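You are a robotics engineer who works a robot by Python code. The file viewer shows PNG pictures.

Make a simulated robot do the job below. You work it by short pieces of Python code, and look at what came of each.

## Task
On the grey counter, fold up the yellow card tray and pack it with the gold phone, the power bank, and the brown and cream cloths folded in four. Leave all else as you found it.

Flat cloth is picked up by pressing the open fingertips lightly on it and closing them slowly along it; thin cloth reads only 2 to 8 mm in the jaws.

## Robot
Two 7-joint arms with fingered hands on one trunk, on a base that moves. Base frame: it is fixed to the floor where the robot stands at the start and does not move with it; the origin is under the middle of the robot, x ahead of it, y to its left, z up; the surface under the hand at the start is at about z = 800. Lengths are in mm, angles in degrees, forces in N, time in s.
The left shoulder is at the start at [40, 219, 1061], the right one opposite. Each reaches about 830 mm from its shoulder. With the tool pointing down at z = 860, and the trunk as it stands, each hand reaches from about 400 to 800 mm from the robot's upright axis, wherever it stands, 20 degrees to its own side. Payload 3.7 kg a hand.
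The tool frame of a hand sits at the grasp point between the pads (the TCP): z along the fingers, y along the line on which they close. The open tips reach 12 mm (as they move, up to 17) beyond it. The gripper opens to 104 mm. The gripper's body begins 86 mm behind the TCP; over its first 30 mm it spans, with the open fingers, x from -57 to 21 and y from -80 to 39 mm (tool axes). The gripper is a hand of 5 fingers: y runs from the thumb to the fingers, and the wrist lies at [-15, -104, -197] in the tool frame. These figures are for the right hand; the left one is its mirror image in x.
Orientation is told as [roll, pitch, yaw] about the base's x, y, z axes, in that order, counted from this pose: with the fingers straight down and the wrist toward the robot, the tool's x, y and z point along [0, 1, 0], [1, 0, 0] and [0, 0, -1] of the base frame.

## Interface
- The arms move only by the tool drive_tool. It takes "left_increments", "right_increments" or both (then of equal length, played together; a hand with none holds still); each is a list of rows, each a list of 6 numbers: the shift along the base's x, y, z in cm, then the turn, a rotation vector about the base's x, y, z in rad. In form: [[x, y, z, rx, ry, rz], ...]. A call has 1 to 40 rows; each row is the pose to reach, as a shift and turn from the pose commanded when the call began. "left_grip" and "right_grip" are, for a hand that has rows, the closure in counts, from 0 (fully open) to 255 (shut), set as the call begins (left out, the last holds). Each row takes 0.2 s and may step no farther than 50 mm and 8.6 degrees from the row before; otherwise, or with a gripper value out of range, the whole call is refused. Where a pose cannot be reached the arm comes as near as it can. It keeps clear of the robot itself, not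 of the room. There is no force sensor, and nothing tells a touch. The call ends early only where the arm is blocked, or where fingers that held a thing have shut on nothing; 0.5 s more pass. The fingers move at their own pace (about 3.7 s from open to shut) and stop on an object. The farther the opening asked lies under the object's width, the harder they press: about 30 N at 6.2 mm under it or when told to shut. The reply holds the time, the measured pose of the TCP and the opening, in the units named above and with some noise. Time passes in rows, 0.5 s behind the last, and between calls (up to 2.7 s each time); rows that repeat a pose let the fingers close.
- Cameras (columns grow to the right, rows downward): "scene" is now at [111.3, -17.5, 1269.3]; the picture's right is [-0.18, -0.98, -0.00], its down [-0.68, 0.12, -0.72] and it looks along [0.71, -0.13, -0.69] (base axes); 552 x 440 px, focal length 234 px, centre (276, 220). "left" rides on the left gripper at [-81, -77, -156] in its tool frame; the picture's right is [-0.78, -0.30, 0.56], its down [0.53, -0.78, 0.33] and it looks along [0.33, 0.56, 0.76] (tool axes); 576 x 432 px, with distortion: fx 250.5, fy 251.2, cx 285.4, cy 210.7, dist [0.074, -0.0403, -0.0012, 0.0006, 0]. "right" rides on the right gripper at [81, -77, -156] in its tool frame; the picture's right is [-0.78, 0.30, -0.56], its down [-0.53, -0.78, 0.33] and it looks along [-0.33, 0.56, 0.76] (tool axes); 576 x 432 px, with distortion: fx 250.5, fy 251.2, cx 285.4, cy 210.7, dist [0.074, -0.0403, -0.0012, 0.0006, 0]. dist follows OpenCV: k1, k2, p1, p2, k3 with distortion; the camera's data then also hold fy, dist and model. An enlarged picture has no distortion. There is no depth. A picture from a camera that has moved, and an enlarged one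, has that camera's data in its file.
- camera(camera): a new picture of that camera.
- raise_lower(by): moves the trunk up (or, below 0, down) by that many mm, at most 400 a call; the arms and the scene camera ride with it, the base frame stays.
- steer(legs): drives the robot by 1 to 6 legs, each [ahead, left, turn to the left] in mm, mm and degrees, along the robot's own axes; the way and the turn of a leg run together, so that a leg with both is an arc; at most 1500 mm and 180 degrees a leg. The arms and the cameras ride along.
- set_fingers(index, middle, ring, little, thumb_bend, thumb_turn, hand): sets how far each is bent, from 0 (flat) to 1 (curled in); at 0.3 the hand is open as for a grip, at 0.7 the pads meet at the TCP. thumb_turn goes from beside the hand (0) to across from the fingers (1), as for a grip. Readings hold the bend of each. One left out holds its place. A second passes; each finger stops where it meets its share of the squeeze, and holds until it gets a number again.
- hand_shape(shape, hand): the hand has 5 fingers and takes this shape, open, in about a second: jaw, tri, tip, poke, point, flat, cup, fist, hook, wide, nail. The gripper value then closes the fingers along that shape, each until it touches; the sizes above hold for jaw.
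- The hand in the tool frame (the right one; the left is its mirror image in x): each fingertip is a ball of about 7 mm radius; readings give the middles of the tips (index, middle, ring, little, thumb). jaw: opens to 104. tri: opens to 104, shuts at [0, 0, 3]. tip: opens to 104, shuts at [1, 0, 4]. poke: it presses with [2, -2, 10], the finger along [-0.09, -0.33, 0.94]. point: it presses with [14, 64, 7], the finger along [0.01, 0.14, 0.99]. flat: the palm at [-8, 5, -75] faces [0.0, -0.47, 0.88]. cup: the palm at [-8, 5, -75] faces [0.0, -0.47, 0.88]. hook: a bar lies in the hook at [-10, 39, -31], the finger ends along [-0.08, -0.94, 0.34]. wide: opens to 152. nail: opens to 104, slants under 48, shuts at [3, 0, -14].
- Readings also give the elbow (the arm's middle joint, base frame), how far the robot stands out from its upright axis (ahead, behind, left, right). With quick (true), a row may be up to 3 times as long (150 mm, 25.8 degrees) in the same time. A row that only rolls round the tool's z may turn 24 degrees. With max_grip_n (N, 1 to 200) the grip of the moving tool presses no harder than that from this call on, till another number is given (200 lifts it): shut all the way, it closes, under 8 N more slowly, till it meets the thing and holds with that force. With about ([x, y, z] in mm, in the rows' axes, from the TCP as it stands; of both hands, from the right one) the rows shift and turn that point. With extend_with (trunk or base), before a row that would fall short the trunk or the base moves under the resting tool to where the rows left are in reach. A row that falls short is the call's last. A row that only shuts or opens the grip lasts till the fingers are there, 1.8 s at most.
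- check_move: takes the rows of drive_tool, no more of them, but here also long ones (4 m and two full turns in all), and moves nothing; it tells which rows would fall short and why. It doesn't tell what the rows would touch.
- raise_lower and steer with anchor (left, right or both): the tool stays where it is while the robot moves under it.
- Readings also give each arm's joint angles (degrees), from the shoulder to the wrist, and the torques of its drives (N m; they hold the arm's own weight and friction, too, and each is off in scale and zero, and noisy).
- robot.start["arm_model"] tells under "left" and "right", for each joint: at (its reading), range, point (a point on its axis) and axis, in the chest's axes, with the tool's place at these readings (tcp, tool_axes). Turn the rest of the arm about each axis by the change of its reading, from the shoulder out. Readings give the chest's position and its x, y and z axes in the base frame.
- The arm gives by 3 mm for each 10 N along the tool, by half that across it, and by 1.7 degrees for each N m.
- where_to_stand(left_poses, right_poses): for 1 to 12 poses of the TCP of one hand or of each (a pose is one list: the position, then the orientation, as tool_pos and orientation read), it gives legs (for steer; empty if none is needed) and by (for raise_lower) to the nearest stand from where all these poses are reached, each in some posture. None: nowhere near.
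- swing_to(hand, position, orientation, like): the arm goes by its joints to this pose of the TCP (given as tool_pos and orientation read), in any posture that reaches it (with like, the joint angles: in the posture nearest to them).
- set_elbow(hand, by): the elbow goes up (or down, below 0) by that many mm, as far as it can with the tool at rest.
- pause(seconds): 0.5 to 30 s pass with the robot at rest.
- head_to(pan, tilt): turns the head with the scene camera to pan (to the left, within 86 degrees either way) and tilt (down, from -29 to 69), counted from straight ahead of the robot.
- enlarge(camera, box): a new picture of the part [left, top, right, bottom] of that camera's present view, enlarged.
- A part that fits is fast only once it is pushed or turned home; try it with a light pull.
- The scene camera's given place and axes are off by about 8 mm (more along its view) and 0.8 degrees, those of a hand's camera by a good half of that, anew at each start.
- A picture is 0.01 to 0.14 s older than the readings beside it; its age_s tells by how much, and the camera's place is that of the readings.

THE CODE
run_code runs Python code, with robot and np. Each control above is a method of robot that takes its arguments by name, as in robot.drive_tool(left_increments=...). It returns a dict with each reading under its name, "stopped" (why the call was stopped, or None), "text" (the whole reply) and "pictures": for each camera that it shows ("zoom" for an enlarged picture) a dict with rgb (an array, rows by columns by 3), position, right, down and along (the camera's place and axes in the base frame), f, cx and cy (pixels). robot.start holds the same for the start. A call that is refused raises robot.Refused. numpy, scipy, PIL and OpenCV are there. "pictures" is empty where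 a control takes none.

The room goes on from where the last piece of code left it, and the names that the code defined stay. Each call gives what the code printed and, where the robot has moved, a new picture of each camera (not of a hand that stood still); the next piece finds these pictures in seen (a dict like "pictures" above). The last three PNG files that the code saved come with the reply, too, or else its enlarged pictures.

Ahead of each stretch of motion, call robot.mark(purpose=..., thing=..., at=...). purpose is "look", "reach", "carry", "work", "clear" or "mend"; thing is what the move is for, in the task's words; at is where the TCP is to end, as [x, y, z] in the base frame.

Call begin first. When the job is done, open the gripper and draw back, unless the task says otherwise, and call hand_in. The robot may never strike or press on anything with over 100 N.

Request:
begin()

```text
The code runs in /workdir/runs/start0.
t: 0.0
left_tool_pos: [580.5, 109.9, 955.4]
left_orientation: [0.0, 0.1, 0.2]
left_width: 103.7
left_shape: jaw
left_bend: [0.3, 0.3, 0.3, 0.3, 0.3, 0.97]
left_fingertips: [[-5.8, 58.2, 3.7], [11.5, 59.5, 4.2], [28.2, 60.2, 0.0], [43.1, 56.5, -19.6], [-0.8, -59.3, 1.0]]
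left_joint angles: [78.7, 25.3, -55.7, 91.8, 47.3, -97.6, 50.3]
left_joint torques: [14.62, -1.23, 6.37, 2.07, -0.97, 0.66, -0.08]
left_elbow: [330.1, 340.2, 1015.0]
right_tool_pos: [477.8, -289.1, 981.9]
right_orientation: [-0.1, 0.4, -0.2]
right_width: 103.7
right_shape: jaw
right_bend: [0.3, 0.3, 0.3, 0.3, 0.3, 0.97]
right_fingertips: [[6.3, 58.2, 3.2], [-10.5, 59.2, 4.0], [-28.2, 59.4, 0.4], [-42.5, 56.8, -18.3], [0.0, -58.6, 2.6]]
right_joint angles: [72.3, 59.8, -42.8, 114.7, 66.5, -97.3, 42.7]
right_joint torques: [11.09, 2.53, 5.76, 0.92, -0.57, 0.45, 0.14]
right_elbow: [207.9, -485.9, 1023.0]
trunk travel left (down, up): [-298.0, 173.0]
robot x, y, heading: [3.9, 5.1, 0.1]
stands out: [660.0, 400.0, 420.0, 560.0]
chest position: [2.3, -0.9, 1060.5]
chest axes: [[1.0, 0.0, -0.002], [0.0, 1.0, 0.0009], [0.002, -0.0009, 1.0]]
head pan, tilt: [-10.4, 43.4]
at 0 s; pictures: scene, right, left
```

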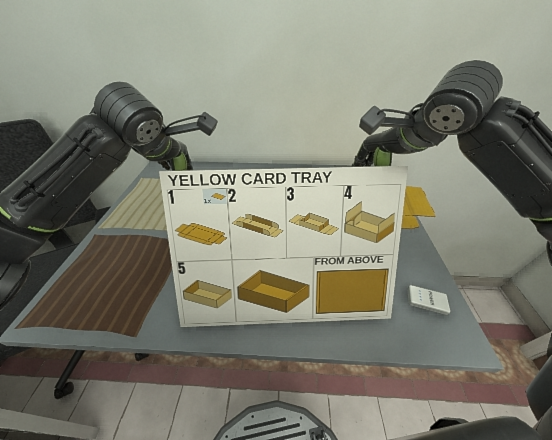

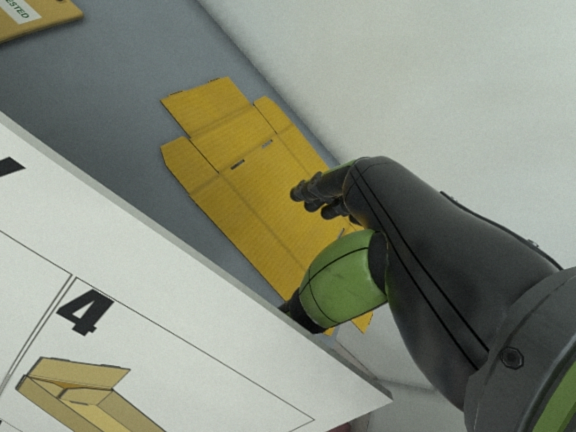

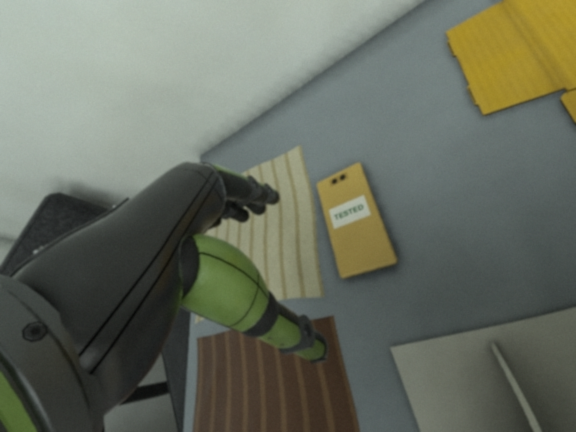

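```python
import numpy as np, cv2, json
from PIL import Image
print(robot.start.keys())
for k,v in robot.start['pictures'].items():
    print(k,{a:(b if a!='rgb' else b.shape) for a,b in v.items()})
print(json.dumps(robot.start['arm_model'],default=str))
r=robot.enlarge(camera='scene',box=[150,160,420,340])
print(r['text'])
r=robot.enlarge(camera='scene',box=[160,180,290,260])
r=robot.enlarge(camera='scene',box=[280,180,410,260])
```

```text
dict_keys(['stopped', 'text', 't', 'left_tool_pos', 'left_orientation', 'left_width', 'left_shape', 'left_bend', 'left_fingertips', 'left_joint angles', 'left_joint torques', 'left_elbow', 'right_tool_pos', 'right_orientation', 'right_width', 'right_shape', 'right_bend', 'right_fingertips', 'right_joint angles', 'right_joint torques', 'right_elbow', 'trunk travel left (down, up)', 'robot x, y, heading', 'stands out', 'chest position', 'chest axes', 'head pan, tilt', 'pictures', 'arm_model'])
scene {'position': array([ 111.3,  -17.5, 1269.3]), 'right': array([-1.797e-01, -9.837e-01, -6.000e-04]), 'down': array([-0.6779,  0.1243, -0.7246]), 'along': array([ 0.7129, -0.1299, -0.6892]), 'f': 233.7, 'cx': 276.0, 'cy': 220.0, 'age_s': 0.042, 'rgb': (440, 552, 3)}
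right {'position': array([ 401.7, -207.5, 1136.9]), 'right': array([ 0.2981, -0.7766,  0.5551]), 'down': array([-0.781 , -0.5327, -0.3257]), 'along': array([ 0.5487, -0.3364, -0.7653]), 'f': 250.5, 'cx': 285.4, 'cy': 210.7, 'fy': 251.2, 'dist': array([ 0.074 , -0.0403, -0.0012,  0.0006,  0.    ]), 'model': 'radial', 'age_s': 0.036, 'rgb': (432, 576, 3)}
left {'position': array([ 503.1,   27.2, 1110.6]), 'right': array([-0.2941, -0.7768, -0.5568]), 'down': array([-0.7802,  0.5317, -0.3297]), 'along': array([ 0.5521,  0.3374, -0.7625]), 'f': 250.5, 'cx': 285.4, 'cy': 210.7, 'fy': 251.2, 'dist': array([ 0.074 , -0.0403, -0.0012,  0.0006,  0.    ]), 'model': 'radial', 'age_s': 0.015, 'rgb': (432, 576, 3)}
{"left": {"at": [78.71, 25.31, -55.73, 91.78, 47.31, -97.63, 50.26], "range": [[-66.0, 170.0], [-23.0, 147.0], [-147.0, 147.0], [2.0, 144.0], [-164.0, 164.0], [-115.0, 115.0], [-172.0, 172.0]], "point": [[37.9, 151.6, 0.5], [37.9, 220.1, 0.5], [122.3, 260.8, -16.3], [328.3, 340.8, -45.6], [386.4, 277.7, -2.9], [471.6, 126.4, 94.6], [504.8, 126.5, 50.8]], "axis": [[0.0, -1.0, 0.0009], [0.1939, 0.0009, 0.981], [-0.8869, -0.4273, 0.1757], [0.0759, -0.5098, -0.8569], [-0.4281, 0.7595, -0.4898], [-0.6105, -0.6426, -0.463], [-0.6037, -0.0009, 0.7972]], "slides": [false, false, false, false, false, false, false], "tcp": [576.6, 111.5, -102.3], "tool_axes": [[-0.004, 1.0, -0.0019], [1.0, 0.004, 0.0024], [0.0024, -0.0019, -1.0]]}, "right": {"at": [72.33, 59.77, -42.84, 114.73, 66.49, -97.35, 42.7], "range": [[-66.0, 170.0], [-23.0, 147.0], [-147.0, 147.0], [2.0, 144.0], [-164.0, 164.0], [-115.0, 115.0], [-172.0, 172.0]], "point": [[37.9, -149.6, 0.8], [37.9, -218.1, 0.9], [83.5, -300.4, -13.5], [205.7, -485.4, -36.6], [268.7, -435.2, 15.3], [370.0, -301.2, 122.3], [402.9, -301.5, 78.2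]], "axis": [[0.0, -1.0, 0.0009], [-0.3016, -0.0009, -0.9534], [0.48, -0.8642, -0.151], [-0.399, -0.3683, 0.8397], [0.5088, 0.6729, 0.537], [0.5403, -0.7352, 0.4093], [0.5996, -0.0049, -0.8003]], "slides": [false, false, false, false, false, false, false], "tcp": [473.9, -287.3, -75.3], "tool_axes": [[0.0033, 1.0, -0.0036], [1.0, -0.0034, -0.0027], [-0.0028, -0.0036, -1.0]]}}
2.04 times; it has an f, cx and cy of its own
at 0 s; pictures: 002_zoom.png, 003_zoom.png, 004_zoom.png
```

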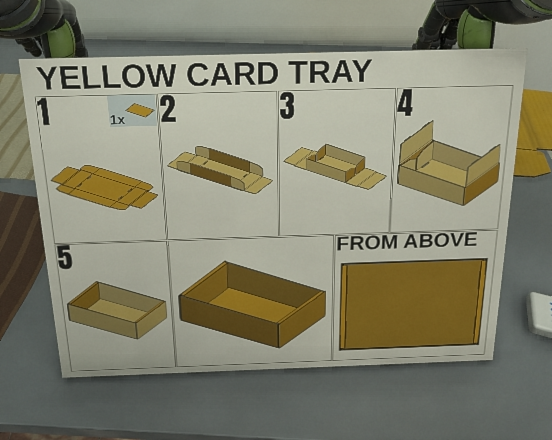

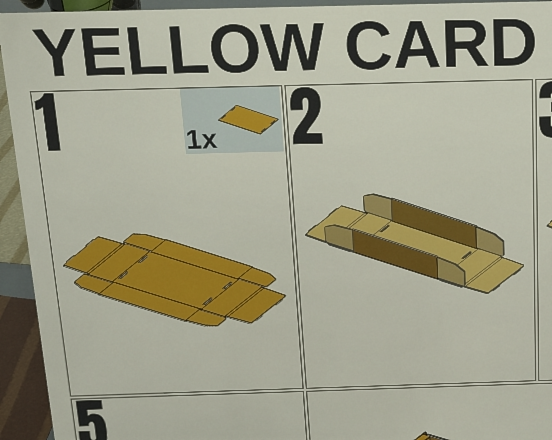

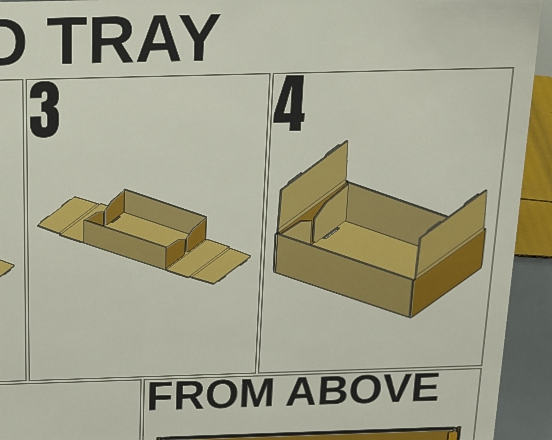

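```python
r=robot.enlarge(camera='right',box=[140,60,400,340]); Zr=r['pictures']['zoom']
r=robot.enlarge(camera='right',box=[150,70,310,200]); Zr2=r['pictures']['zoom']
r=robot.enlarge(camera='scene',box=[360,160,490,330]); Zs=r['pictures']['zoom']
for z in (Zr,Zr2,Zs): print({a:(b if a!='rgb' else b.shape) for a,b in z.items()})
```

```text
{'position': array([ 401.7, -207.5, 1136.9]), 'right': array([ 0.2981, -0.7766,  0.5551]), 'down': array([-0.781 , -0.5327, -0.3257]), 'along': array([ 0.5487, -0.3364, -0.7653]), 'f': 397.9, 'cx': 311.5, 'cy': 233.3, 'age_s': 0.036, 'rgb': (435, 576, 3)}
{'position': array([ 401.7, -207.5, 1136.9]), 'right': array([ 0.2981, -0.7766,  0.5551]), 'down': array([-0.781 , -0.5327, -0.3257]), 'along': array([ 0.5487, -0.3364, -0.7653]), 'f': 858.6, 'cx': 474.0, 'cy': 470.7, 'age_s': 0.036, 'rgb': (435, 576, 3)}
{'position': array([ 111.3,  -17.5, 1269.3]), 'right': array([-1.797e-01, -9.837e-01, -6.000e-04]), 'down': array([-0.6779,  0.1243, -0.7246]), 'along': array([ 0.7129, -0.1299, -0.6892]), 'f': 605.0, 'cx': -109.6, 'cy': 155.3, 'age_s': 0.042, 'rgb': (440, 552, 3)}
at 0 s; pictures: 005_zoom.png, 006_zoom.png, 007_zoom.png
```

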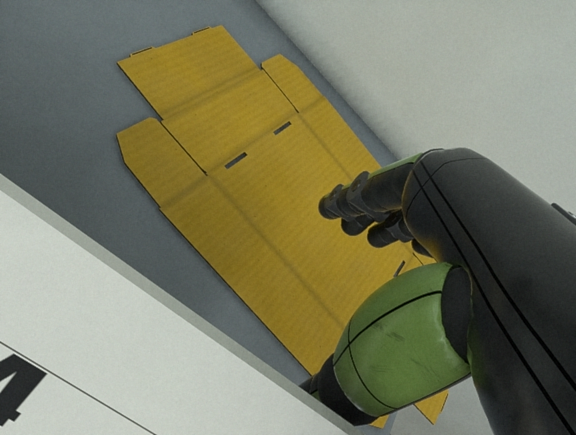

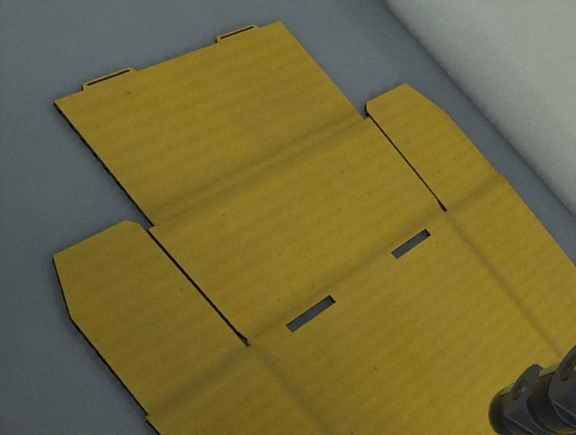

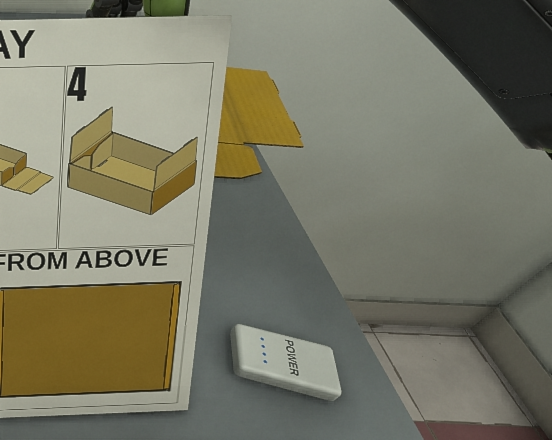

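```python
from scipy.spatial.transform import Rotation as Rot
def Kof(p):
    return np.array([[p['f'],0,p['cx']],[0,p.get('fy',p['f']),p['cy']],[0,0,1.]])
def Rof(p): return np.array([p['right'],p['down'],p['along']],float)
def ray(p,uv):
    uv=np.array(uv,float).reshape(-1,1,2)
    d=np.array(p.get('dist',np.zeros(5)),float)
    n=cv2.undistortPoints(uv,Kof(p),d).reshape(-1,2)
    v=np.c_[n,np.ones(len(n))]@Rof(p)
    return v/np.linalg.norm(v,axis=1,keepdims=True)
def hit(p,uv,z=800.):
    v=ray(p,uv); o=np.array(p['position'],float)
    t=(z-o[2])/v[:,2]
    return np.round(o+v*t[:,None],1)
def proj(p,P):
    P=np.array(P,float).reshape(-1,3)
    c=(P-np.array(p['position']))@Rof(p).T
    x=c[:,0]/c[:,2]; y=c[:,1]/c[:,2]
    d=np.array(p.get('dist',np.zeros(5)),float)
    r2=x*x+y*y
    k=1+d[0]*r2+d[1]*r2*r2+d[4]*r2**3
    xd=x*k+2*d[2]*x*y+d[3]*(r2+2*x*x); yd=y*k+d[2]*(r2+2*y*y)+2*d[3]*x*y
    u=p['f']*xd+p['cx']; v=p.get('fy',p['f'])*yd+p['cy']
    bad=(c[:,2]<=1)|((r2>3.0)&(np.abs(d).sum()>0))
    u[bad]=-1e4; v[bad]=-1e4
    return np.c_[u,v]
def tri(obs):
    A=np.zeros((3,3)); b=np.zeros(3)
    for p,uv in obs:
        v=ray(p,uv)[0]; M=np.eye(3)-np.outer(v,v); A+=M; b+=M@np.array(p['position'])
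    X=np.linalg.solve(A,b)
    res=[np.linalg.norm(np.cross(X-np.array(p['position']),ray(p,uv)[0])) for p,uv in obs]
    return np.round(X,1),np.round(res,1)
def ortho(p,x0,x1,y0,y1,z=800.,s=1.0,grid=50,name=None):
    # up = +x, left = +y
    H=int((x1-x0)*s); W=int((y1-y0)*s)
    xs=x1-(np.arange(H)+.5)/s; ys=y1-(np.arange(W)+.5)/s
    X,Y=np.meshgrid(xs,ys,indexing='ij')
    uv=proj(p,np.c_[X.ravel(),Y.ravel(),np.full(X.size,z)]).astype(np.float32)
    im=cv2.remap(np.ascontiguousarray(p['rgb']),uv[:,0].reshape(H,W),uv[:,1].reshape(H,W),cv2.INTER_CUBIC)
    if grid:
        ov=im.copy()
        for x in range(int(np.ceil(x0/grid)*grid),int(x1)+1,grid):
            r=int((x1-x)*s); cv2.line(ov,(0,r),(W,r),(0,255,255),1)
        for y in range(int(np.ceil(y0/grid)*grid),int(y1)+1,grid):
            c=int((y1-y)*s); cv2.line(ov,(c,0),(c,H),(0,255,255),1)
        im=cv2.addWeighted(ov,.3,im,.7,0)
        for x in range(int(np.ceil(x0/grid)*grid),int(x1)+1,grid):
            cv2.putText(im,str(x),(2,int((x1-x)*s)-2),0,.38,(255,60,60),1)
        for y in range(int(np.ceil(y0/grid)*grid),int(y1)+1,grid):
            cv2.putText(im,str(y),(int((y1-y)*s)+2,H-4),0,.38,(255,60,60),1)
    if name: Image.fromarray(im).save(name)
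    return im
S0=robot.start['pictures']
ortho(S0['scene'],200,1000,-700,600,s=.9,name='a.png')
ortho(S0['right'],450,950,-650,150,s=1.4,name='b.png')
ortho(S0['left'],300,950,-250,600,s=1.3,name='c.png')
```

```text
at 0 s; pictures: a.png, b.png, c.png
```

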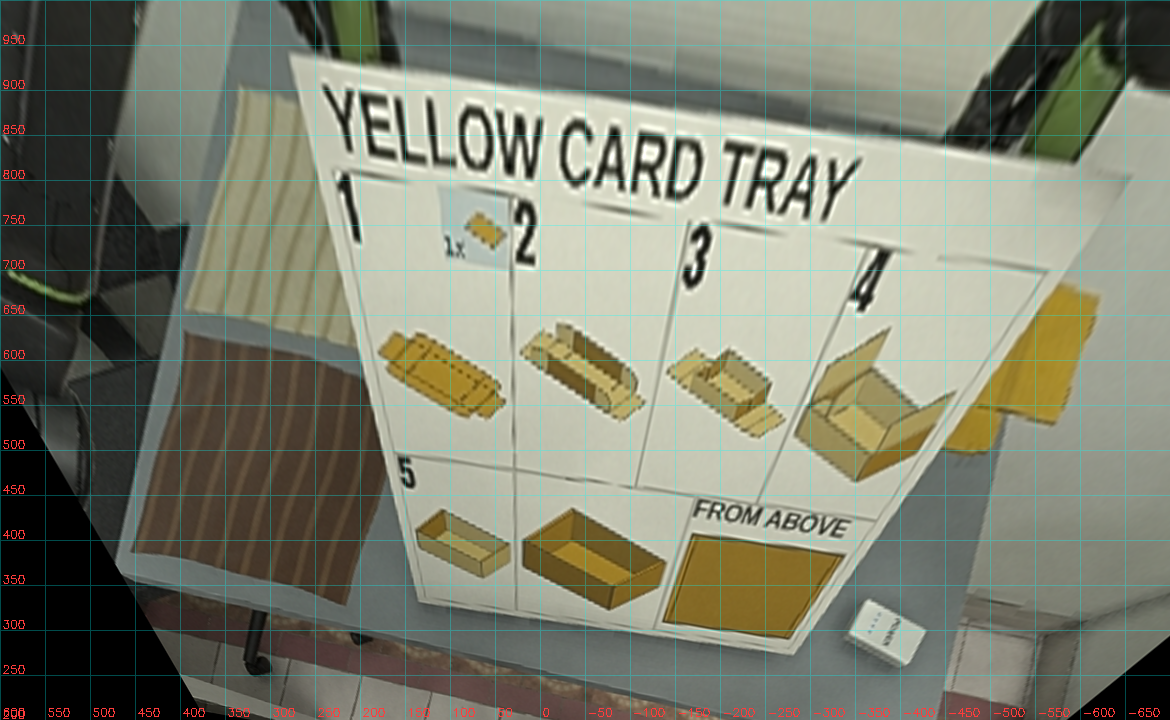

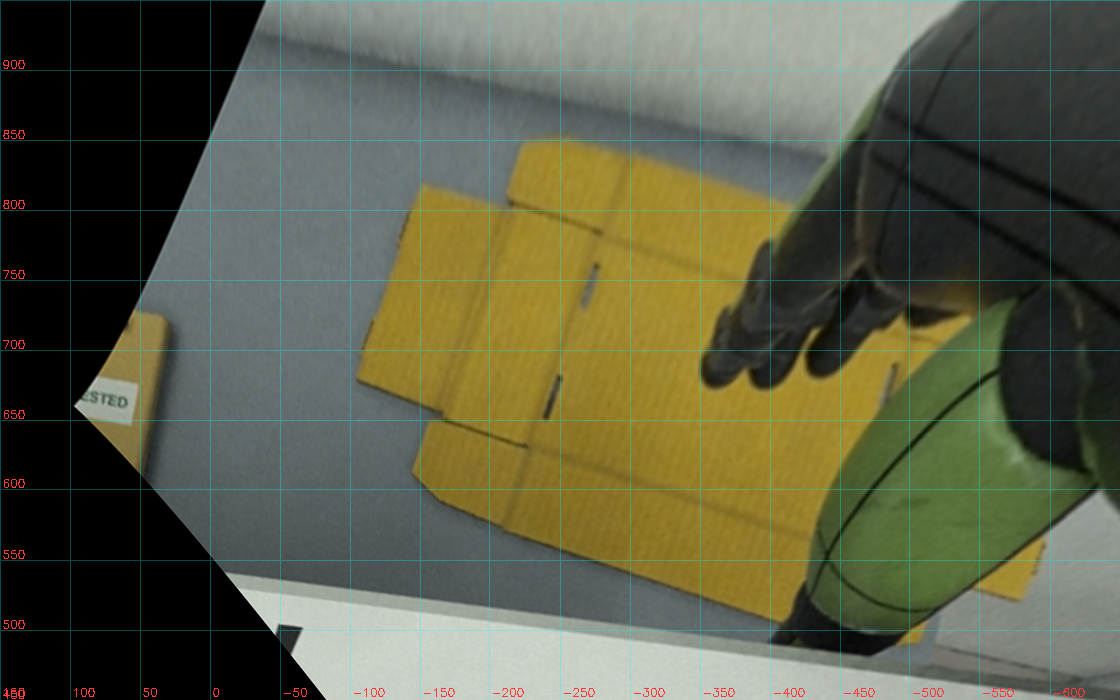

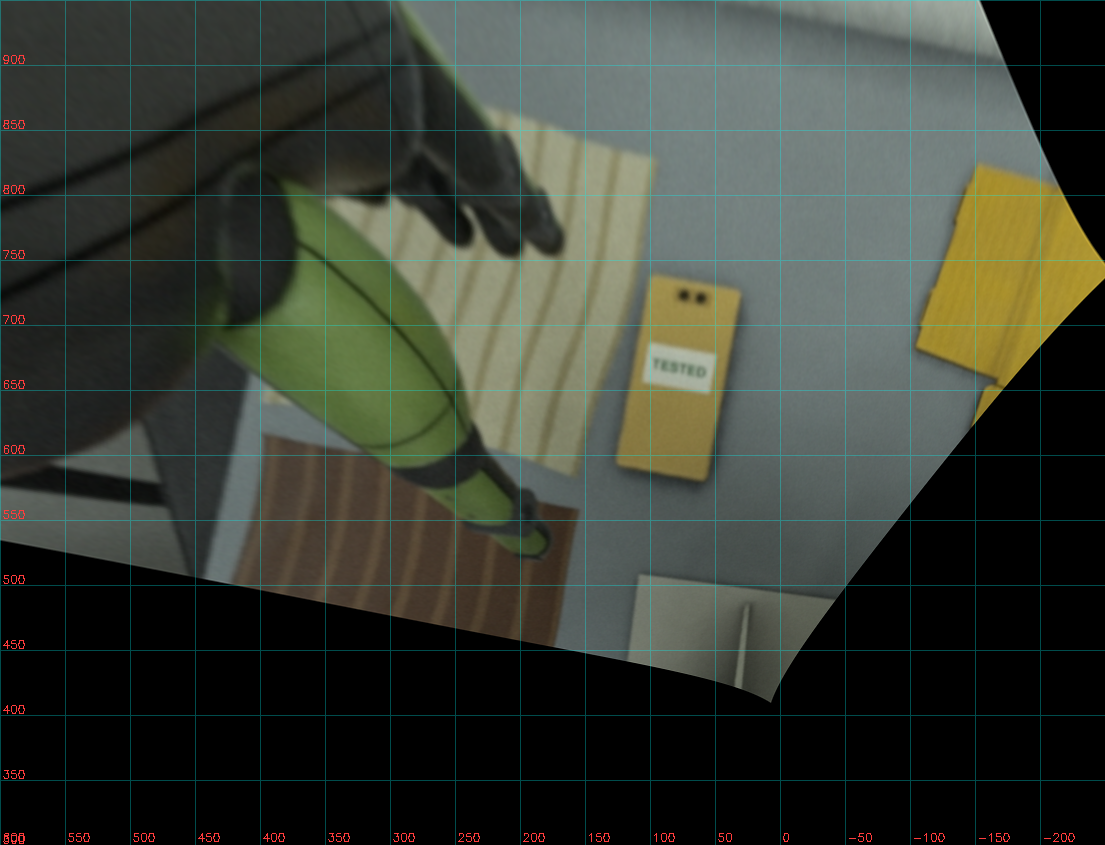

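```python
print(tri([(S0['scene'],(407.5,167)),(S0['right'],(390,403))]))
print(hit(S0['scene'],[(181,327),(391,318)],802))
print(tri([(S0['scene'],(347,193)),(S0['right'],(85,313))]))
for z in (980,1000,1020,1040):
    print(z,hit(S0['scene'],[(159,171),(407.5,167)],z), hit(S0['right'],[(0,125),(390,403)],z))
r=robot.enlarge(camera='left',box=[360,280,576,432])
r=robot.enlarge(camera='left',box=[280,130,440,300])
r=robot.enlarge(camera='scene',box=[0,150,240,350])
```

```text
(array([ 409.4, -296.3, 1067. ]), array([2.8, 2.8]))
[[ 329.   132.2  802. ]
 [ 271.3 -281.8  802. ]]
(array([ 404.7, -199.1, 1025.9]), array([4.4, 4.4]))
980 [[ 620.4  163.8  980. ]
 [ 533.  -409.5  980. ]] [[ 460.3 -121.   980. ]
 [ 419.5 -417.3  980. ]]
1000 [[ 585.2  151.3 1000. ]
 [ 503.8 -382.4 1000. ]] [[ 452.8 -132.  1000. ]
 [ 417.2 -390.5 1000. ]]
1020 [[ 550.   138.7 1020. ]
 [ 474.7 -355.3 1020. ]] [[ 445.4 -143.  1020. ]
 [ 415.  -363.8 1020. ]]
1040 [[ 514.8  126.2 1040. ]
 [ 445.5 -328.2 1040. ]] [[ 437.9 -154.1 1040. ]
 [ 412.7 -337.  1040. ]]
at 0 s; pictures: 008_zoom.png, 009_zoom.png, 010_zoom.png
```

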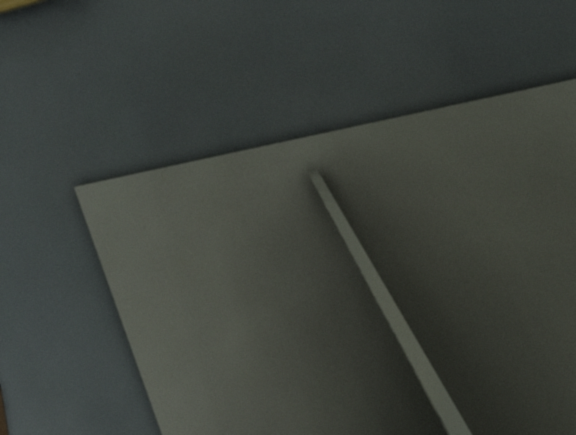

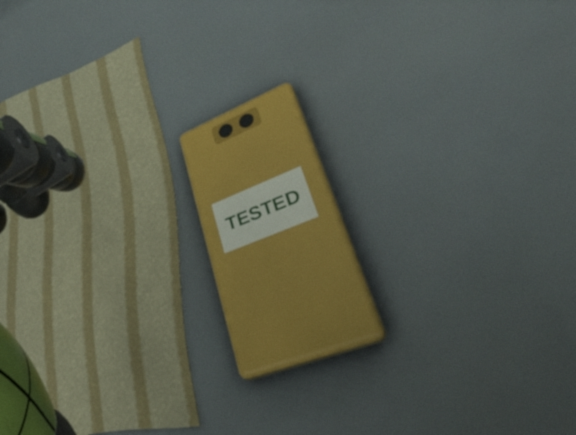

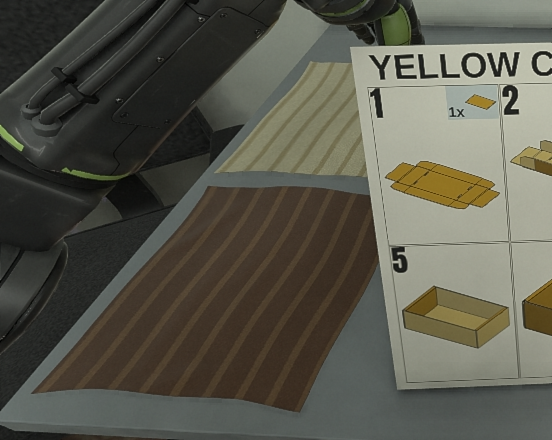

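```python
print(tri([(S0['left'],(483,114)),(S0['right'],(161,100))]),tri([(S0['left'],(447,33)),(S0['right'],(228,76))]))
print(hit(S0['scene'],[(508,285),(455,287),(552,325)],0))
robot.mark(purpose='look',thing='room beside the grey counter',at=[478,-289,982])
r=robot.head_to(pan=-70,tilt=45)
H1=r['pictures']['scene']
ortho(H1,-900,1100,-2000,0,z=0,s=.45,grid=200,name='a.png')
```

```text
(array([ 683.8, -105.4,  797.3]), array([1., 1.])) (array([ 821. , -152.1,  798.7]), array([0., 0.]))
[[  604.  -1543.9     0. ]
 [  650.1 -1216.5     0. ]
 [  356.4 -1562.2     0. ]]
Traceback (most recent call last):
  File "code5", line 6, in <module>
    H1=r['pictures']['scene']
       ~~~~~~~~~~~~~^^^^^^^^^
KeyError: 'scene'
at 2 s; pictures: scene
```

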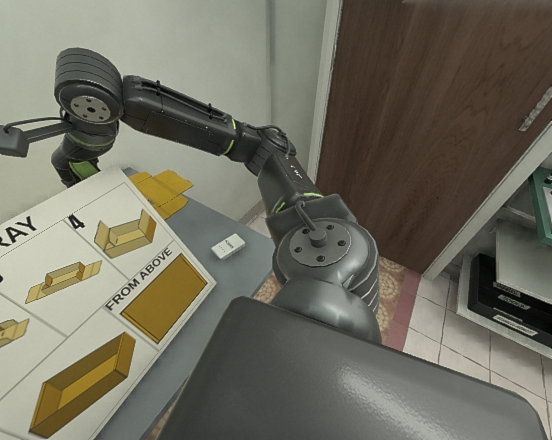

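```python
H1=seen['scene']; print({a:(b if a!='rgb' else b.shape) for a,b in H1.items()})
print(r['text'])
ortho(H1,-1100,1100,-2100,0,z=0,s=.45,grid=200,name='a.png')
print(hit(H1,[(422,275),(457,313),(552,358),(262,205),(240,222)],0))
```

```text
{'position': array([  52.8,  -84.7, 1267. ]), 'right': array([-0.94  , -0.3412,  0.0015]), 'down': array([-0.2425,  0.6649, -0.7065]), 'along': array([ 0.24  , -0.6644, -0.7078]), 'f': 233.7, 'cx': 276.0, 'cy': 220.0, 'age_s': 0.03, 'rgb': (440, 552, 3)}
t: 1.7
left_tool_pos: [580.7, 110.1, 955.3]
left_orientation: [0.1, 0.2, 0.2]
left_width: 103.7
left_shape: jaw
left_bend: [0.3, 0.3, 0.3, 0.3, 0.3, 0.97]
left_fingertips: [[-5.8, 58.2, 3.7], [11.5, 59.5, 4.2], [28.2, 60.2, 0.0], [43.1, 56.5, -19.6], [-0.8, -59.3, 1.0]]
left_joint angles: [78.7, 25.3, -55.8, 91.6, 47.3, -97.6, 50.2]
left_joint torques: [14.23, -1.23, 6.11, 2.47, -0.96, 0.69, -0.12]
left_elbow: [330.1, 340.2, 1015.0]
right_tool_pos: [478.1, -288.9, 981.5]
right_orientation: [0.0, 0.5, -0.2]
right_width: 103.7
right_shape: jaw
right_bend: [0.3, 0.3, 0.3, 0.3, 0.3, 0.97]
right_fingertips: [[6.3, 58.2, 3.2], [-10.5, 59.2, 4.0], [-28.2, 59.4, 0.4], [-42.5, 56.8, -18.3], [0.0, -58.6, 2.6]]
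right_joint angles: [72.3, 59.7, -42.9, 114.6, 66.5, -97.3, 42.7]
right_joint torques: [11.16, 2.97, 5.9, 1.12, -0.55, 0.45, 0.11]
right_elbow: [207.9, -485.9, 1023.0]
trunk travel left (down, up): [-298.0, 173.0]
robot x, y, heading: [3.9, 5.1, 0.1]
stands out: [660.0, 400.0, 410.0, 560.0]
chest position: [2.2, -1.0, 1060.5]
chest axes: [[1.0, 0.0, -0.002], [0.0, 1.0, 0.001], [0.002, -0.001, 1.0]]
head pan, tilt: [-70.1, 45.0]
[[ -533.9 -1131.1     0. ]
 [ -697.   -936.5     0. ]
 [-1090.3  -845.8     0. ]
 [  649.2 -1397.8     0. ]
 [  731.9 -1160.2     0. ]]
at 2 s; pictures: a.png
```

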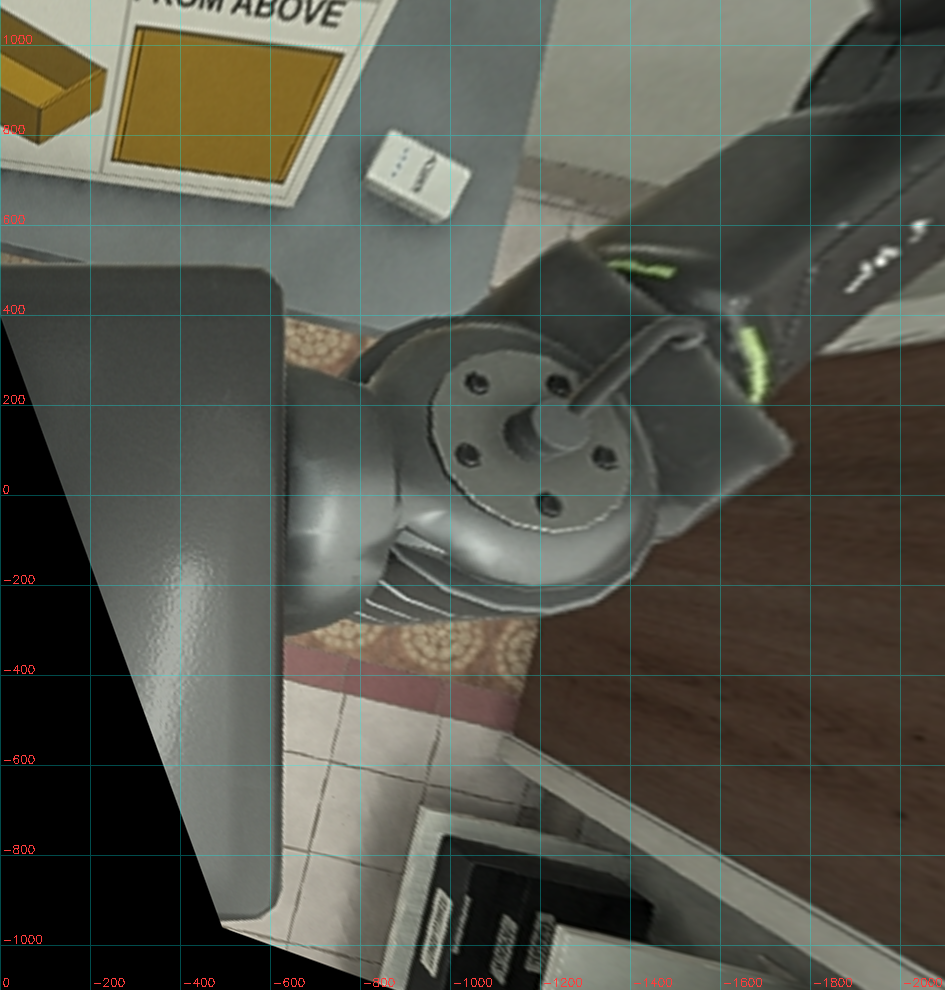

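```python
robot.mark(purpose='look',thing='room at the left of the grey counter',at=[580,110,955])
r=robot.head_to(pan=35,tilt=62)
H2=robot.camera(camera='scene')['pictures']['scene']
ortho(H2,-500,1300,-700,1500,z=0,s=.45,grid=200,name='a.png')
ortho(H2,200,1000,-100,700,z=800,s=1.1,grid=50,name='b.png')
```

```text
at 4 s; pictures: scene, a.png, b.png
```

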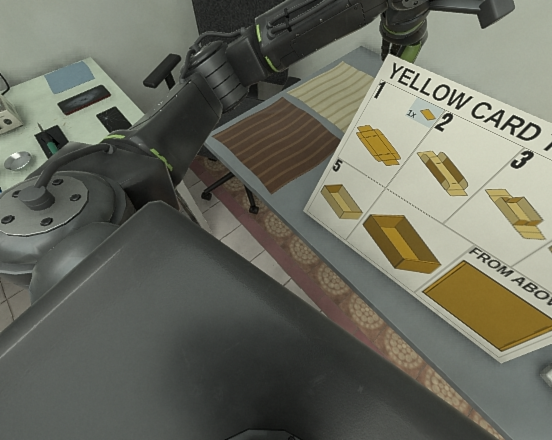

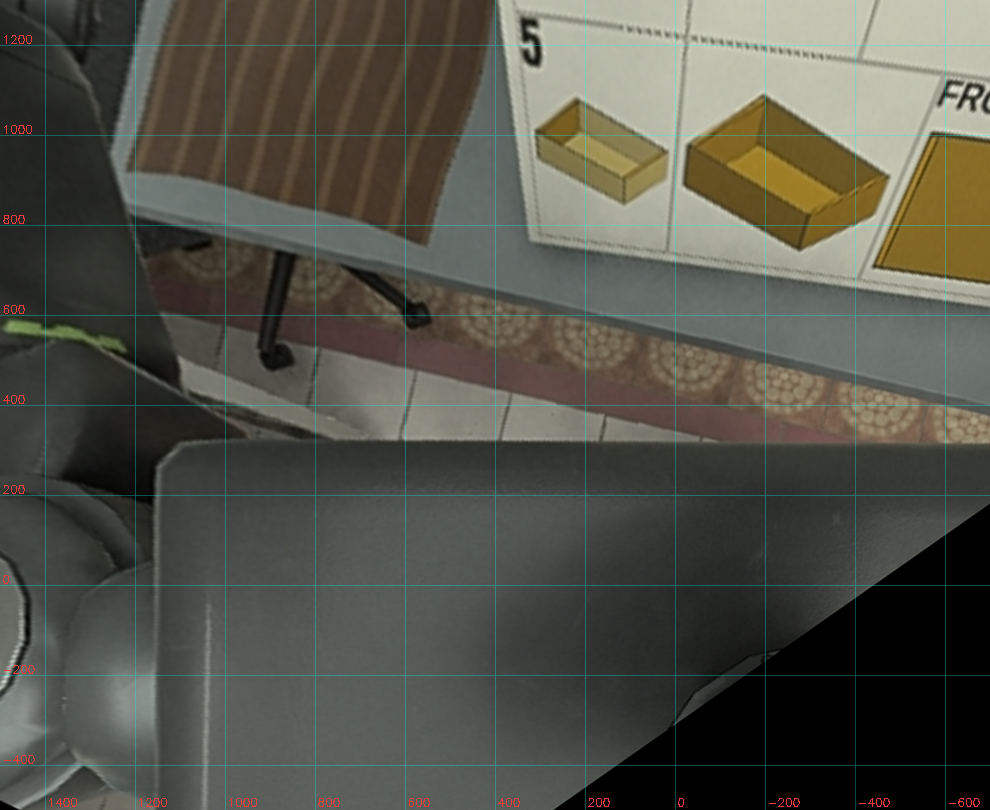

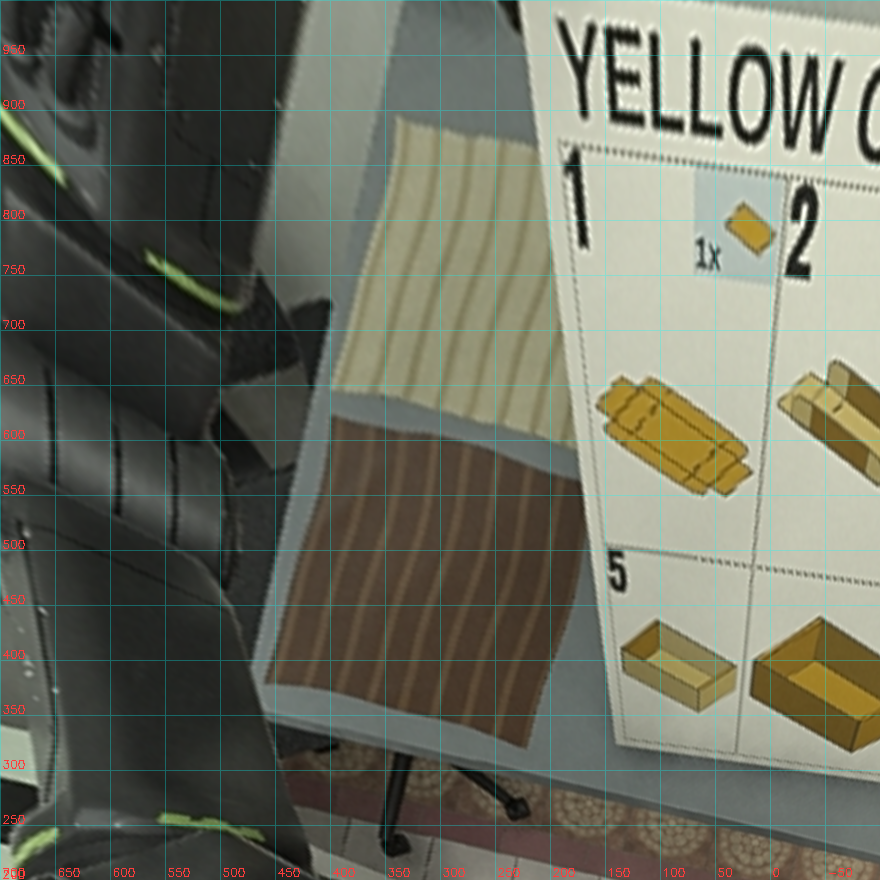

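```python
for z in (720,800,900): print(z,hit(H2,[(92,57),(150,118),(180,190),(0,92)],z))
AM=robot.start['arm_model']
R0=np.array([[0,1,0],[1,0,0],[0,0,-1.]]).T
def Rt(o): return Rot.from_euler('xyz',o,degrees=True).as_matrix()@R0
def Ori(R): return Rot.from_matrix(R@R0.T).as_euler('xyz',degrees=True)
def Rz(a): return Rot.from_euler('z',a,degrees=True).as_matrix()
def Rax(ax,a):
    ax=np.array(ax,float); return Rot.from_rotvec(ax/np.linalg.norm(ax)*np.radians(a)).as_matrix()
def rod(w,t):
    K=np.array([[0,-w[2],w[1]],[w[2],0,-w[0]],[-w[1],w[0],0]])
    return np.eye(3)+np.sin(t)*K+(1-np.cos(t))*K@K
ARM={}
for h in ('left','right'):
    m=AM[h]; ax=np.array(m['axis']); ax/=np.linalg.norm(ax,axis=1,keepdims=True)
    U,_,Vt=np.linalg.svd(np.array(m['tool_axes']).T)
    ARM[h]=dict(at=np.array(m['at']),rng=np.array(m['range']),pt=np.array(m['point']),ax=ax,tcp=np.array(m['tcp']),R=U@Vt)
def fk(h,q):
    m=ARM[h]; R=np.eye(3); t=np.zeros(3); P=[];A=[]
    d=np.radians(np.array(q)-m['at'])
    for i in range(7):
        P.append(R@m['pt'][i]+t); A.append(R@m['ax'][i])
        Ri=rod(m['ax'][i],d[i]); ti=m['pt'][i]-Ri@m['pt'][i]
        t=R@ti+t; R=R@Ri
    return R@m['tcp']+t,R@m['R'],np.array(P),np.array(A)
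def ik(h,p,R,q0,it=60,w=None):
    m=ARM[h]; q=np.array(q0,float)
    for k in range(it):
        pp,RR,P,A=fk(h,q)
        e=np.r_[(p-pp)/300,Rot.from_matrix(R@RR.T).as_rotvec()]
        if np.linalg.norm(e)<2e-4: break
        J=np.r_[np.cross(A,pp-P).T/300,A.T]
        n=np.linalg.norm(e); e=e*min(1,.4/n)
        dq=J.T@np.linalg.solve(J@J.T+1e-3*np.eye(6),e)
        q=np.clip(q+np.degrees(dq),m['rng'][:,0]+2,m['rng'][:,1]-2)
    pp,RR,P,A=fk(h,q)
    err=np.linalg.norm(np.r_[(p-pp),300*Rot.from_matrix(R@RR.T).as_rotvec()])
    return q,err
CA=-10.5
def c2b(u,v,z=None):
    p=Rz(CA)@np.array([u,v,0 if z is None else z]); return p
def b2c(p): return np.array(p,float)@Rz(CA)
BTR=np.array([409,-296,1067.]); BBR=np.array([271,-282,802.]); BBL=np.array([329,132,802.]); BTL=BTR+BBL-BBR
BBR2=BBR.copy()
def dboard(X):
    X=np.array(X,float).reshape(-1,3)
    e1=BBL-BBR; L1=np.linalg.norm(e1); e1=e1/L1
    e2=BTR-BBR; e2=e2-e1*(e2@e1); L2=np.linalg.norm(e2); e2/=L2
    d=X-BBR; a=np.clip(d@e1,-5,L1+5); b=np.clip(d@e2,0,L2+3)
    return np.linalg.norm(d-a[:,None]*e1-b[:,None]*e2,axis=1)
def dwall(X): return 905-b2c(np.array(X).reshape(-1,3))[:,0]
def body_pts(h,q,Rc,pc):
    pp,RR,P,A=fk(h,q); P=P@Rc.T+pc; pp=Rc@pp+pc; RR=Rc@RR
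    s=np.linspace(0,1,7)[:,None]; sg=1 if h=='right' else -1
    up=P[1]*(1-s)+P[3]*s; fo=P[3]*(1-s)+P[5]*s
    palm=pp+RR@np.array([-15*sg,-20,-90]); ha=P[5]*(1-s)+palm*s
    cam=pp+RR@np.array([81*sg,-77,-156])
    X=np.r_[up,fo,ha,[cam]]; rad=np.r_[[58]*7,[50]*7,[55,52,48,45,45,45,45],[30]]
    return X,rad,P
def family(h,pw,Rw,Rc,pc,n=14,seed=0):
    rs=np.random.RandomState(seed); m=ARM[h]; out=[]
    p=Rc.T@(pw-pc); R=Rc.T@Rw
    for k in range(n):
        q0=m['at']+rs.randn(7)*np.array([25,25,40,20,50,30,50]) if k else m['at']
        q0=np.clip(q0,m['rng'][:,0]+5,m['rng'][:,1]-5)
        q,e=ik(h,p,R,q0)
        if e<1:
            X,rad,P=body_pts(h,q,Rc,pc)
            mg=np.min(np.minimum(q-m['rng'][:,0],m['rng'][:,1]-q))
            out.append((q,mg,np.min(dboard(X)-rad),np.min(dwall(X)-rad),b2c(P[3])))
    return out
np.set_printoptions(precision=1,suppress=True,linewidth=170)
def stand(u,v,hd,z): return Rz(hd+CA),c2b(u,v,z)
Rc,pc=stand(330,-700,45,1180)
for h,(u,v,z),yaw in [('left',(790,-430,800),0),('left',(560,-430,800),0),('left',(680,-260,810),0),('right',(680,-430,830),90),('right',(680,-260,810),70),('right',(680,-80,810),90)]:
    print(h,u,v,z,yaw)
    F=family(h,c2b(u,v,z),Rt([0,0,yaw+CA]),Rc,pc)
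    for f in sorted(F,key=lambda f:f[4][2])[::2]: print('   ',f[0],'mg %.0f board %.0f wall %.0f'%f[1:4],f[4])
```

```text
720 [[ 488.6 1230.7  720. ]
 [ 378.7  757.   720. ]
 [ 231.2  465.1  720. ]
 [ 163.6 1304.9  720. ]]
800 [[ 426.  1048.4  800. ]
 [ 332.9  647.2  800. ]
 [ 207.9  399.9  800. ]
 [ 150.7 1111.3  800. ]]
900 [[347.8 820.6 900. ]
 [275.7 509.9 900. ]
 [178.9 318.3 900. ]
 [134.5 869.3 900. ]]
left 790 -430 800 0
    [ 31.3 -21.  -24.6  68.1   5.4 -69.3 -14.7] mg 2 board 197 wall 90 [ 406.2 -484.5  939.8]
    [ 41.   -8.  -47.5  68.1  22.8 -65.    3.5] mg 15 board 120 wall 90 [ 395.3 -407.1  954.3]
    [ 43.1  -6.3 -51.5  68.1  25.7 -63.8   6.4] mg 17 board 108 wall 90 [ 395.  -395.   960.4]
    [ 51.6  -1.2 -66.5  68.1  35.6 -58.3  16.9] mg 22 board 70 wall 90 [ 398.1 -356.   990.4]
    [ 56.3   0.5 -74.4  68.1  40.4 -55.   22.1] mg 24 board 56 wall 90 [ 402.  -340.2 1009.5]
    [ 57.5   0.8 -76.2  68.1  41.5 -54.2  23.2] mg 24 board 53 wall 90 [ 403.1 -337.  1014.2]
    [ 63.    1.7 -85.2  68.1  46.6 -49.9  28.8] mg 25 board 42 wall 90 [ 409.5 -324.1 1038.3]
left 560 -430 800 0
    [  1.1   5.6 -26.7 122.3  15.4 -84.8 -12.9] mg 22 board 135 wall 320 [ 203.3 -484.8  864.3]
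    [ 10.4  19.5 -39.5 122.3  21.4 -79.1   4.2] mg 22 board 134 wall 320 [ 184.6 -401.4  885.1]
    [ 27.4  32.6 -60.  122.3  26.2 -70.3  24.7] mg 22 board 102 wall 320 [ 187.4 -310.4  939.8]
    [ 35.   35.6 -68.7 122.3  27.1 -67.   31.8] mg 22 board 92 wall 320 [ 194.8 -284.4  964.6]
    [ 40.4  37.1 -74.8 122.3  27.5 -64.7  36.6] mg 22 board 87 wall 320 [ 201.4 -268.9  982.4]
    [ 40.7  37.1 -75.2 122.3  27.5 -64.6  36.9] mg 22 board 87 wall 320 [ 201.8 -268.1  983.5]
    [ 53.7  38.5 -89.8 122.3  27.4 -59.4  48.1] mg 22 board 76 wall 320 [ 221.6 -240.2 1026.6]
left 680 -260 810 0
    [ 31.9  -0.2 -13.4  79.6  25.7 -78.5 -29.3] mg 23 board 50 wall 200 [ 335.8 -391.1  921.8]
    [ 32.  -21.   13.8  79.6   3.2 -84.2 -51.3] mg 2 board 76 wall 200 [ 402.  -471.5  938.4]
    [ 41.6  18.2 -42.   79.6  45.4 -65.4 -10.2] mg 41 board -0 wall 200 [ 291.8 -305.1  962.1]
    [ 48.8  24.1 -56.1  79.6  52.9 -58.1  -3. ] mg 47 board -18 wall 200 [ 283.7 -273.7  994.1]
    [ 52.   25.8 -61.6  79.6  55.5 -55.2  -0.5] mg 49 board -24 wall 200 [ 282.6 -263.7 1007.5]
    [ 53.5  26.5 -64.3  79.6  56.8 -53.8   0.6] mg 49 board -26 wall 200 [ 282.5 -259.2 1014.1]
    [ 62.1  29.  -78.6  79.6  62.9 -46.3   6.3] mg 52 board -34 wall 200 [ 285.2 -240.1 1050.1]
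right 680 -430 830 90
    [ 15.    3.8 -18.  111.1  23.4 -89.3 -18.8] mg 26 board 294 wall 155 [ 593.  -766.9  879.8]
    [ 20.4  16.  -29.2 111.1  31.3 -82.6  -6.1] mg 32 board 294 wall 155 [ 654.2 -795.2  898.9]
    [ 27.7  25.8 -41.  111.1  37.1 -75.4   4.7] mg 33 board 294 wall 141 [ 706.  -811.3  930.4]
    [ 42.   35.8 -60.6 111.1  42.8 -64.4  18.6] mg 33 board 294 wall 83 [ 764.4 -817.1  989.3]
    [ 45.6  37.3 -65.3 111.1  43.6 -62.   21.5] mg 33 board 294 wall 73 [ 774.3 -816.  1003.2]
    [ 46.7  37.7 -66.7 111.1  43.9 -61.3  22.3] mg 33 board 294 wall 70 [ 777.1 -815.5 1007.5]
    [  93.1   33.6 -125.   111.1   40.3  -32.6   63.5] mg 22 board 294 wall 28 [ 818.9 -748.8 1184.9]
right 680 -260 810 70
    [ 39.6  -4.6 -40.7  72.1  11.9 -69.7  17.3] mg 18 board 142 wall 173 [ 634.9 -649.8  948.2]
    [ 42.   -2.1 -45.6  72.1  15.4 -68.9  21.2] mg 21 board 142 wall 173 [ 650.3 -652.   955.4]
    [ 51.    4.5 -62.2  72.1  26.3 -64.6  33.5] mg 28 board 142 wall 152 [ 695.5 -653.8  988.9]
    [ 54.1   6.  -67.5  72.1  29.5 -62.8  37.1] mg 29 board 142 wall 140 [ 706.8 -652.7 1001.6]
    [ 56.    6.7 -70.6  72.1  31.3 -61.7  39.2] mg 30 board 142 wall 134 [ 713.  -651.7 1009.6]
    [ 59.3   7.7 -75.9  72.1  34.3 -59.8  42.7] mg 31 board 142 wall 125 [ 722.1 -649.3 1023.6]
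    [ 70.5   8.7 -93.9  72.1  43.7 -52.2  54. ] mg 32 board 142 wall 105 [ 741.7 -636.5 1074.4]
right 680 -80 810 90
at 4 s; pictures: none, as the robot has not moved
```

```python
from scipy.spatial.transform import Slerp
ST={}; cmd={}
def upd(r,sync=()):
    for k,v in r.items():
        if k not in('pictures',): ST[k]=v
    for h in sync: cmd[h]=(np.array(r[h+'_tool_pos'],float),Rt(r[h+'_orientation']))
    return r
upd(r,('left','right'))
def meas(h): return np.array(ST[h+'_tool_pos'],float),Rt(ST[h+'_orientation'])
def clear(h):
    Rc=np.array(ST['chest axes']).T; pc=np.array(ST['chest position'])
    X,rad,P=body_pts(h,ST[h+'_joint angles'],Rc,pc)
    return np.min(dboard(X)-rad),np.min(dwall(X)-rad)
def show(hs=('left','right')):
    print('t',ST['t'],'stopped',ST['stopped'],'base',ST['robot x, y, heading'],'chest z',ST['chest position'][2])
    for h in hs:
        p,R=meas(h)
        print(h,'pos',p,'c',b2c(p),'ori',ST[h+'_orientation'],'err',p-cmd[h][0],'w',ST[h+'_width'],ST[h+'_shape'])
        print('    q',ST[h+'_joint angles'],'elbow c',b2c(ST[h+'_elbow']),'clear board %.0f wall %.0f'%clear(h))
def interp(h,wps,step=35,rstep=7.5,smooth=0,start=None):
    p,R=start or cmd[h]; P=[];Q=[]
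    for w in wps:
        p1=np.array(w[0],float) if w[0] is not None else p
        R1=w[1] if len(w)>1 and w[1] is not None else R
        rv=Rot.from_matrix(R1@R.T).as_rotvec()
        n=max(1,int(np.ceil(np.linalg.norm(p1-p)/step)),int(np.ceil(np.degrees(np.linalg.norm(rv))/rstep)),w[2] if len(w)>2 else 1)
        for i in range(1,n+1):
            P.append(p+(p1-p)*i/n); Q.append(Rot.from_rotvec(rv*i/n).as_matrix()@R)
        p,R=p1,R1
    P=np.array(P)
    for _ in range(smooth):
        E=np.r_[[(start or cmd[h])[0]],P]
        P[:-1]=.25*E[:-2]+.5*E[1:-1]+.25*E[2:]
    return list(zip(P,Q))
def rows(h,path):
    p0,Rq=cmd[h]
    return [[float(x) for x in np.r_[(p-p0)/10,Rot.from_matrix(R@Rq.T).as_rotvec()]] for p,R in path]
def play(left=None,right=None,lg=None,rg=None,**kw):
    paths={h:list(p) for h,p in(('left',left),('right',right)) if p is not None}
    n=max(len(p) for p in paths.values())
    for h in paths: paths[h]+= [paths[h][-1]]*(n-len(paths[h]))
    k=0; nch=int(np.ceil(n/40)); sz=int(np.ceil(n/nch))
    while k<n:
        a=dict(kw)
        for h in paths: a[h+'_increments']=rows(h,paths[h][k:k+sz])
        if lg is not None and k==0: a['left_grip']=int(lg)
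        if rg is not None and k==0: a['right_grip']=int(rg)
        r=upd(robot.drive_tool(**a))
        for h in paths: cmd[h]=paths[h][min(n,k+sz)-1]
        if r['stopped']:
            print('STOPPED',r['stopped']); print(r['text'][:600]); upd(r,tuple(paths)); break
        k+=sz
    return r
def check(left=None,right=None):
    a={}
    for h,p in(('left',left),('right',right)):
        if p is not None:
            p=list(p)
            if len(p)>40: p=[p[i] for i in np.round(np.linspace(0,len(p)-1,40)).astype(int)]
            print(h,robot.check_move(**{h+'_increments':rows(h,p)})['text'][:500])
def mark(p,t,at): robot.mark(purpose=p,thing=t,at=[float(round(x)) for x in at])
def pics(*c):
    return [robot.camera(camera=x)['pictures'][x] for x in c]
def legto(frm,to):
    th=np.radians(to[2]-frm[2]); d=(Rz(-frm[2])@np.array([to[0]-frm[0],to[1]-frm[1],0]))[:2]
    if abs(th)>1e-3:
        V=np.array([[np.sin(th),-(1-np.cos(th))],[1-np.cos(th),np.sin(th)]])/th; d=np.linalg.solve(V,d)
    return [float(d[0]),float(d[1]),float(np.degrees(th))]
def cpose(u,v,hd):
    p=c2b(u,v); return [p[0],p[1],hd+CA]
mark('reach','yellow card tray',c2b(700,-420,950))
play(right=interp('right',[(cmd['right'][0]+[50,-10,5],None,2)]))
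upd(robot.raise_lower(by=150),('left','right'))
play(left=interp('left',[([530,120,1135],Rt([0,-15,0]))]),right=interp('right',[([490,-150,1140],Rt([0,-15,0]))]))
show()
```

```text
t 10.1 stopped None base [3.9, 5.1, 0.1] chest z 1210.5
left pos [ 528.5  121.4 1136.8] c [ 497.5  215.7 1136.8] ori [-0.3, -15.1, -0.1] err [-1.5  1.4  1.8] w 103.7 jaw
    q [75.5, 34.0, -54.0, 116.8, 39.3, -100.1, 60.1] elbow c [ 231.2  432.1 1154.9] clear board 107 wall 410
right pos [ 489.7 -149.7 1141.2] c [ 508.8  -58.  1141.2] ori [0.0, -15.0, 0.0] err [-0.3  0.3  1.2] w 103.7 jaw
    q [75.1, 40.5, -51.5, 125.8, 44.0, -103.1, 62.3] elbow c [ 356.6 -354.  1158.1] clear board 111 wall 392
at 10 s; pictures: scene, right, left
```

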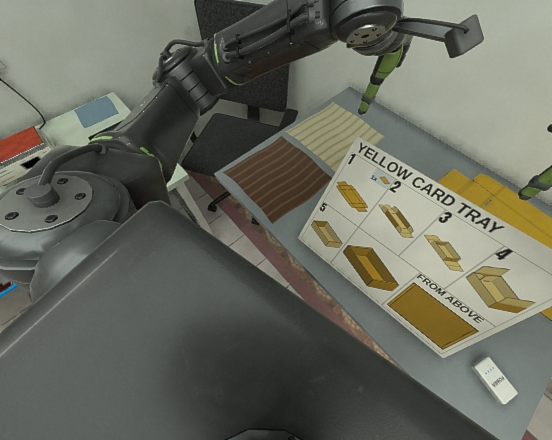

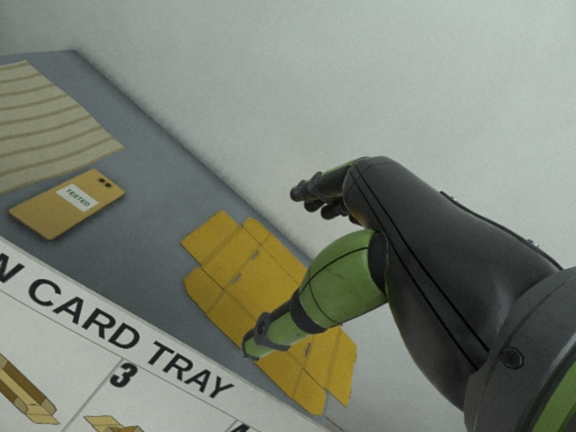

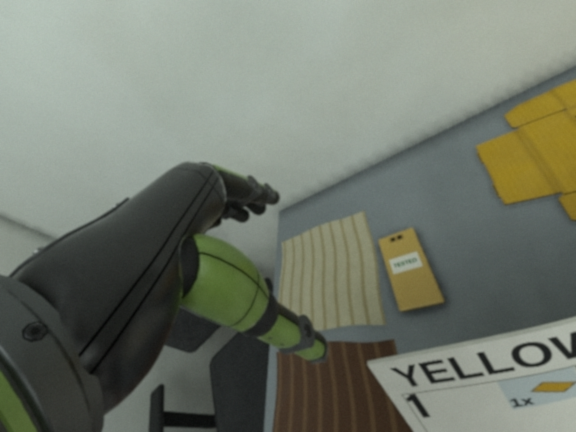

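```python
S1=dict(seen)
print('board TL',tri([(S1['scene'],(358,137)),(S1['left'],(367,361)),(S0['scene'],(159,171))]),BTL)
print('bench far corner',tri([(S1['scene'],(113,92)),(H2,(92,57))]))
for z in (700,750,800): print(z,hit(S1['scene'],[(113,92),(187,173),(165,190)],z))
print('leg',hit(S1['scene'],[(210,228)],0))
print('phone',tri([(S1['left'],(400,311)),(S0['left'],(341,279)),(S1['right'],(9,210))]),tri([(S1['left'],(443,302)),(S0['left'],(397,262)),(S1['right'],(51,239))]))
print('counter back-left',tri([(S1['left'],(279,211)),(S1['right'],(75,51)),(S1['scene'],(350,87))]))
ortho(S1['left'],300,1000,-350,550,s=1.1,name='a.png')
ortho(S1['right'],400,1000,-650,400,s=1.1,name='b.png')
r=robot.enlarge(camera='scene',box=[100,60,300,260]); Image.fromarray(r['pictures']['zoom']['rgb']).save('c.png')
```

```text
board TL (array([ 468.1,  112.3, 1064.4]), array([2.7, 0.8, 3. ])) [ 467.  118. 1067.]
bench far corner (array([ 494.9, 1257.2,  708.9]), array([2.7, 2.7]))
700 [[ 497.8 1274.1  700. ]
 [ 351.1  638.7  700. ]
 [ 250.1  647.9  700. ]]
750 [[ 467.7 1185.1  750. ]
 [ 331.5  595.5  750. ]
 [ 237.9  604.1  750. ]]
800 [[ 437.6 1096.   800. ]
 [ 312.   552.3  800. ]
 [ 225.6  560.2  800. ]]
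leg [[381.3 787.1   0. ]]
phone (array([592.8, 123.4, 798.1]), array([0.5, 3.3, 3.4])) (array([583.8,  57.2, 789.7]), array([0.9, 1.6, 2.4]))
counter back-left (array([1019.4,  326.4,  791.4]), array([1.8, 5.7, 4.8]))
at 10 s; pictures: a.png, b.png, c.png
```

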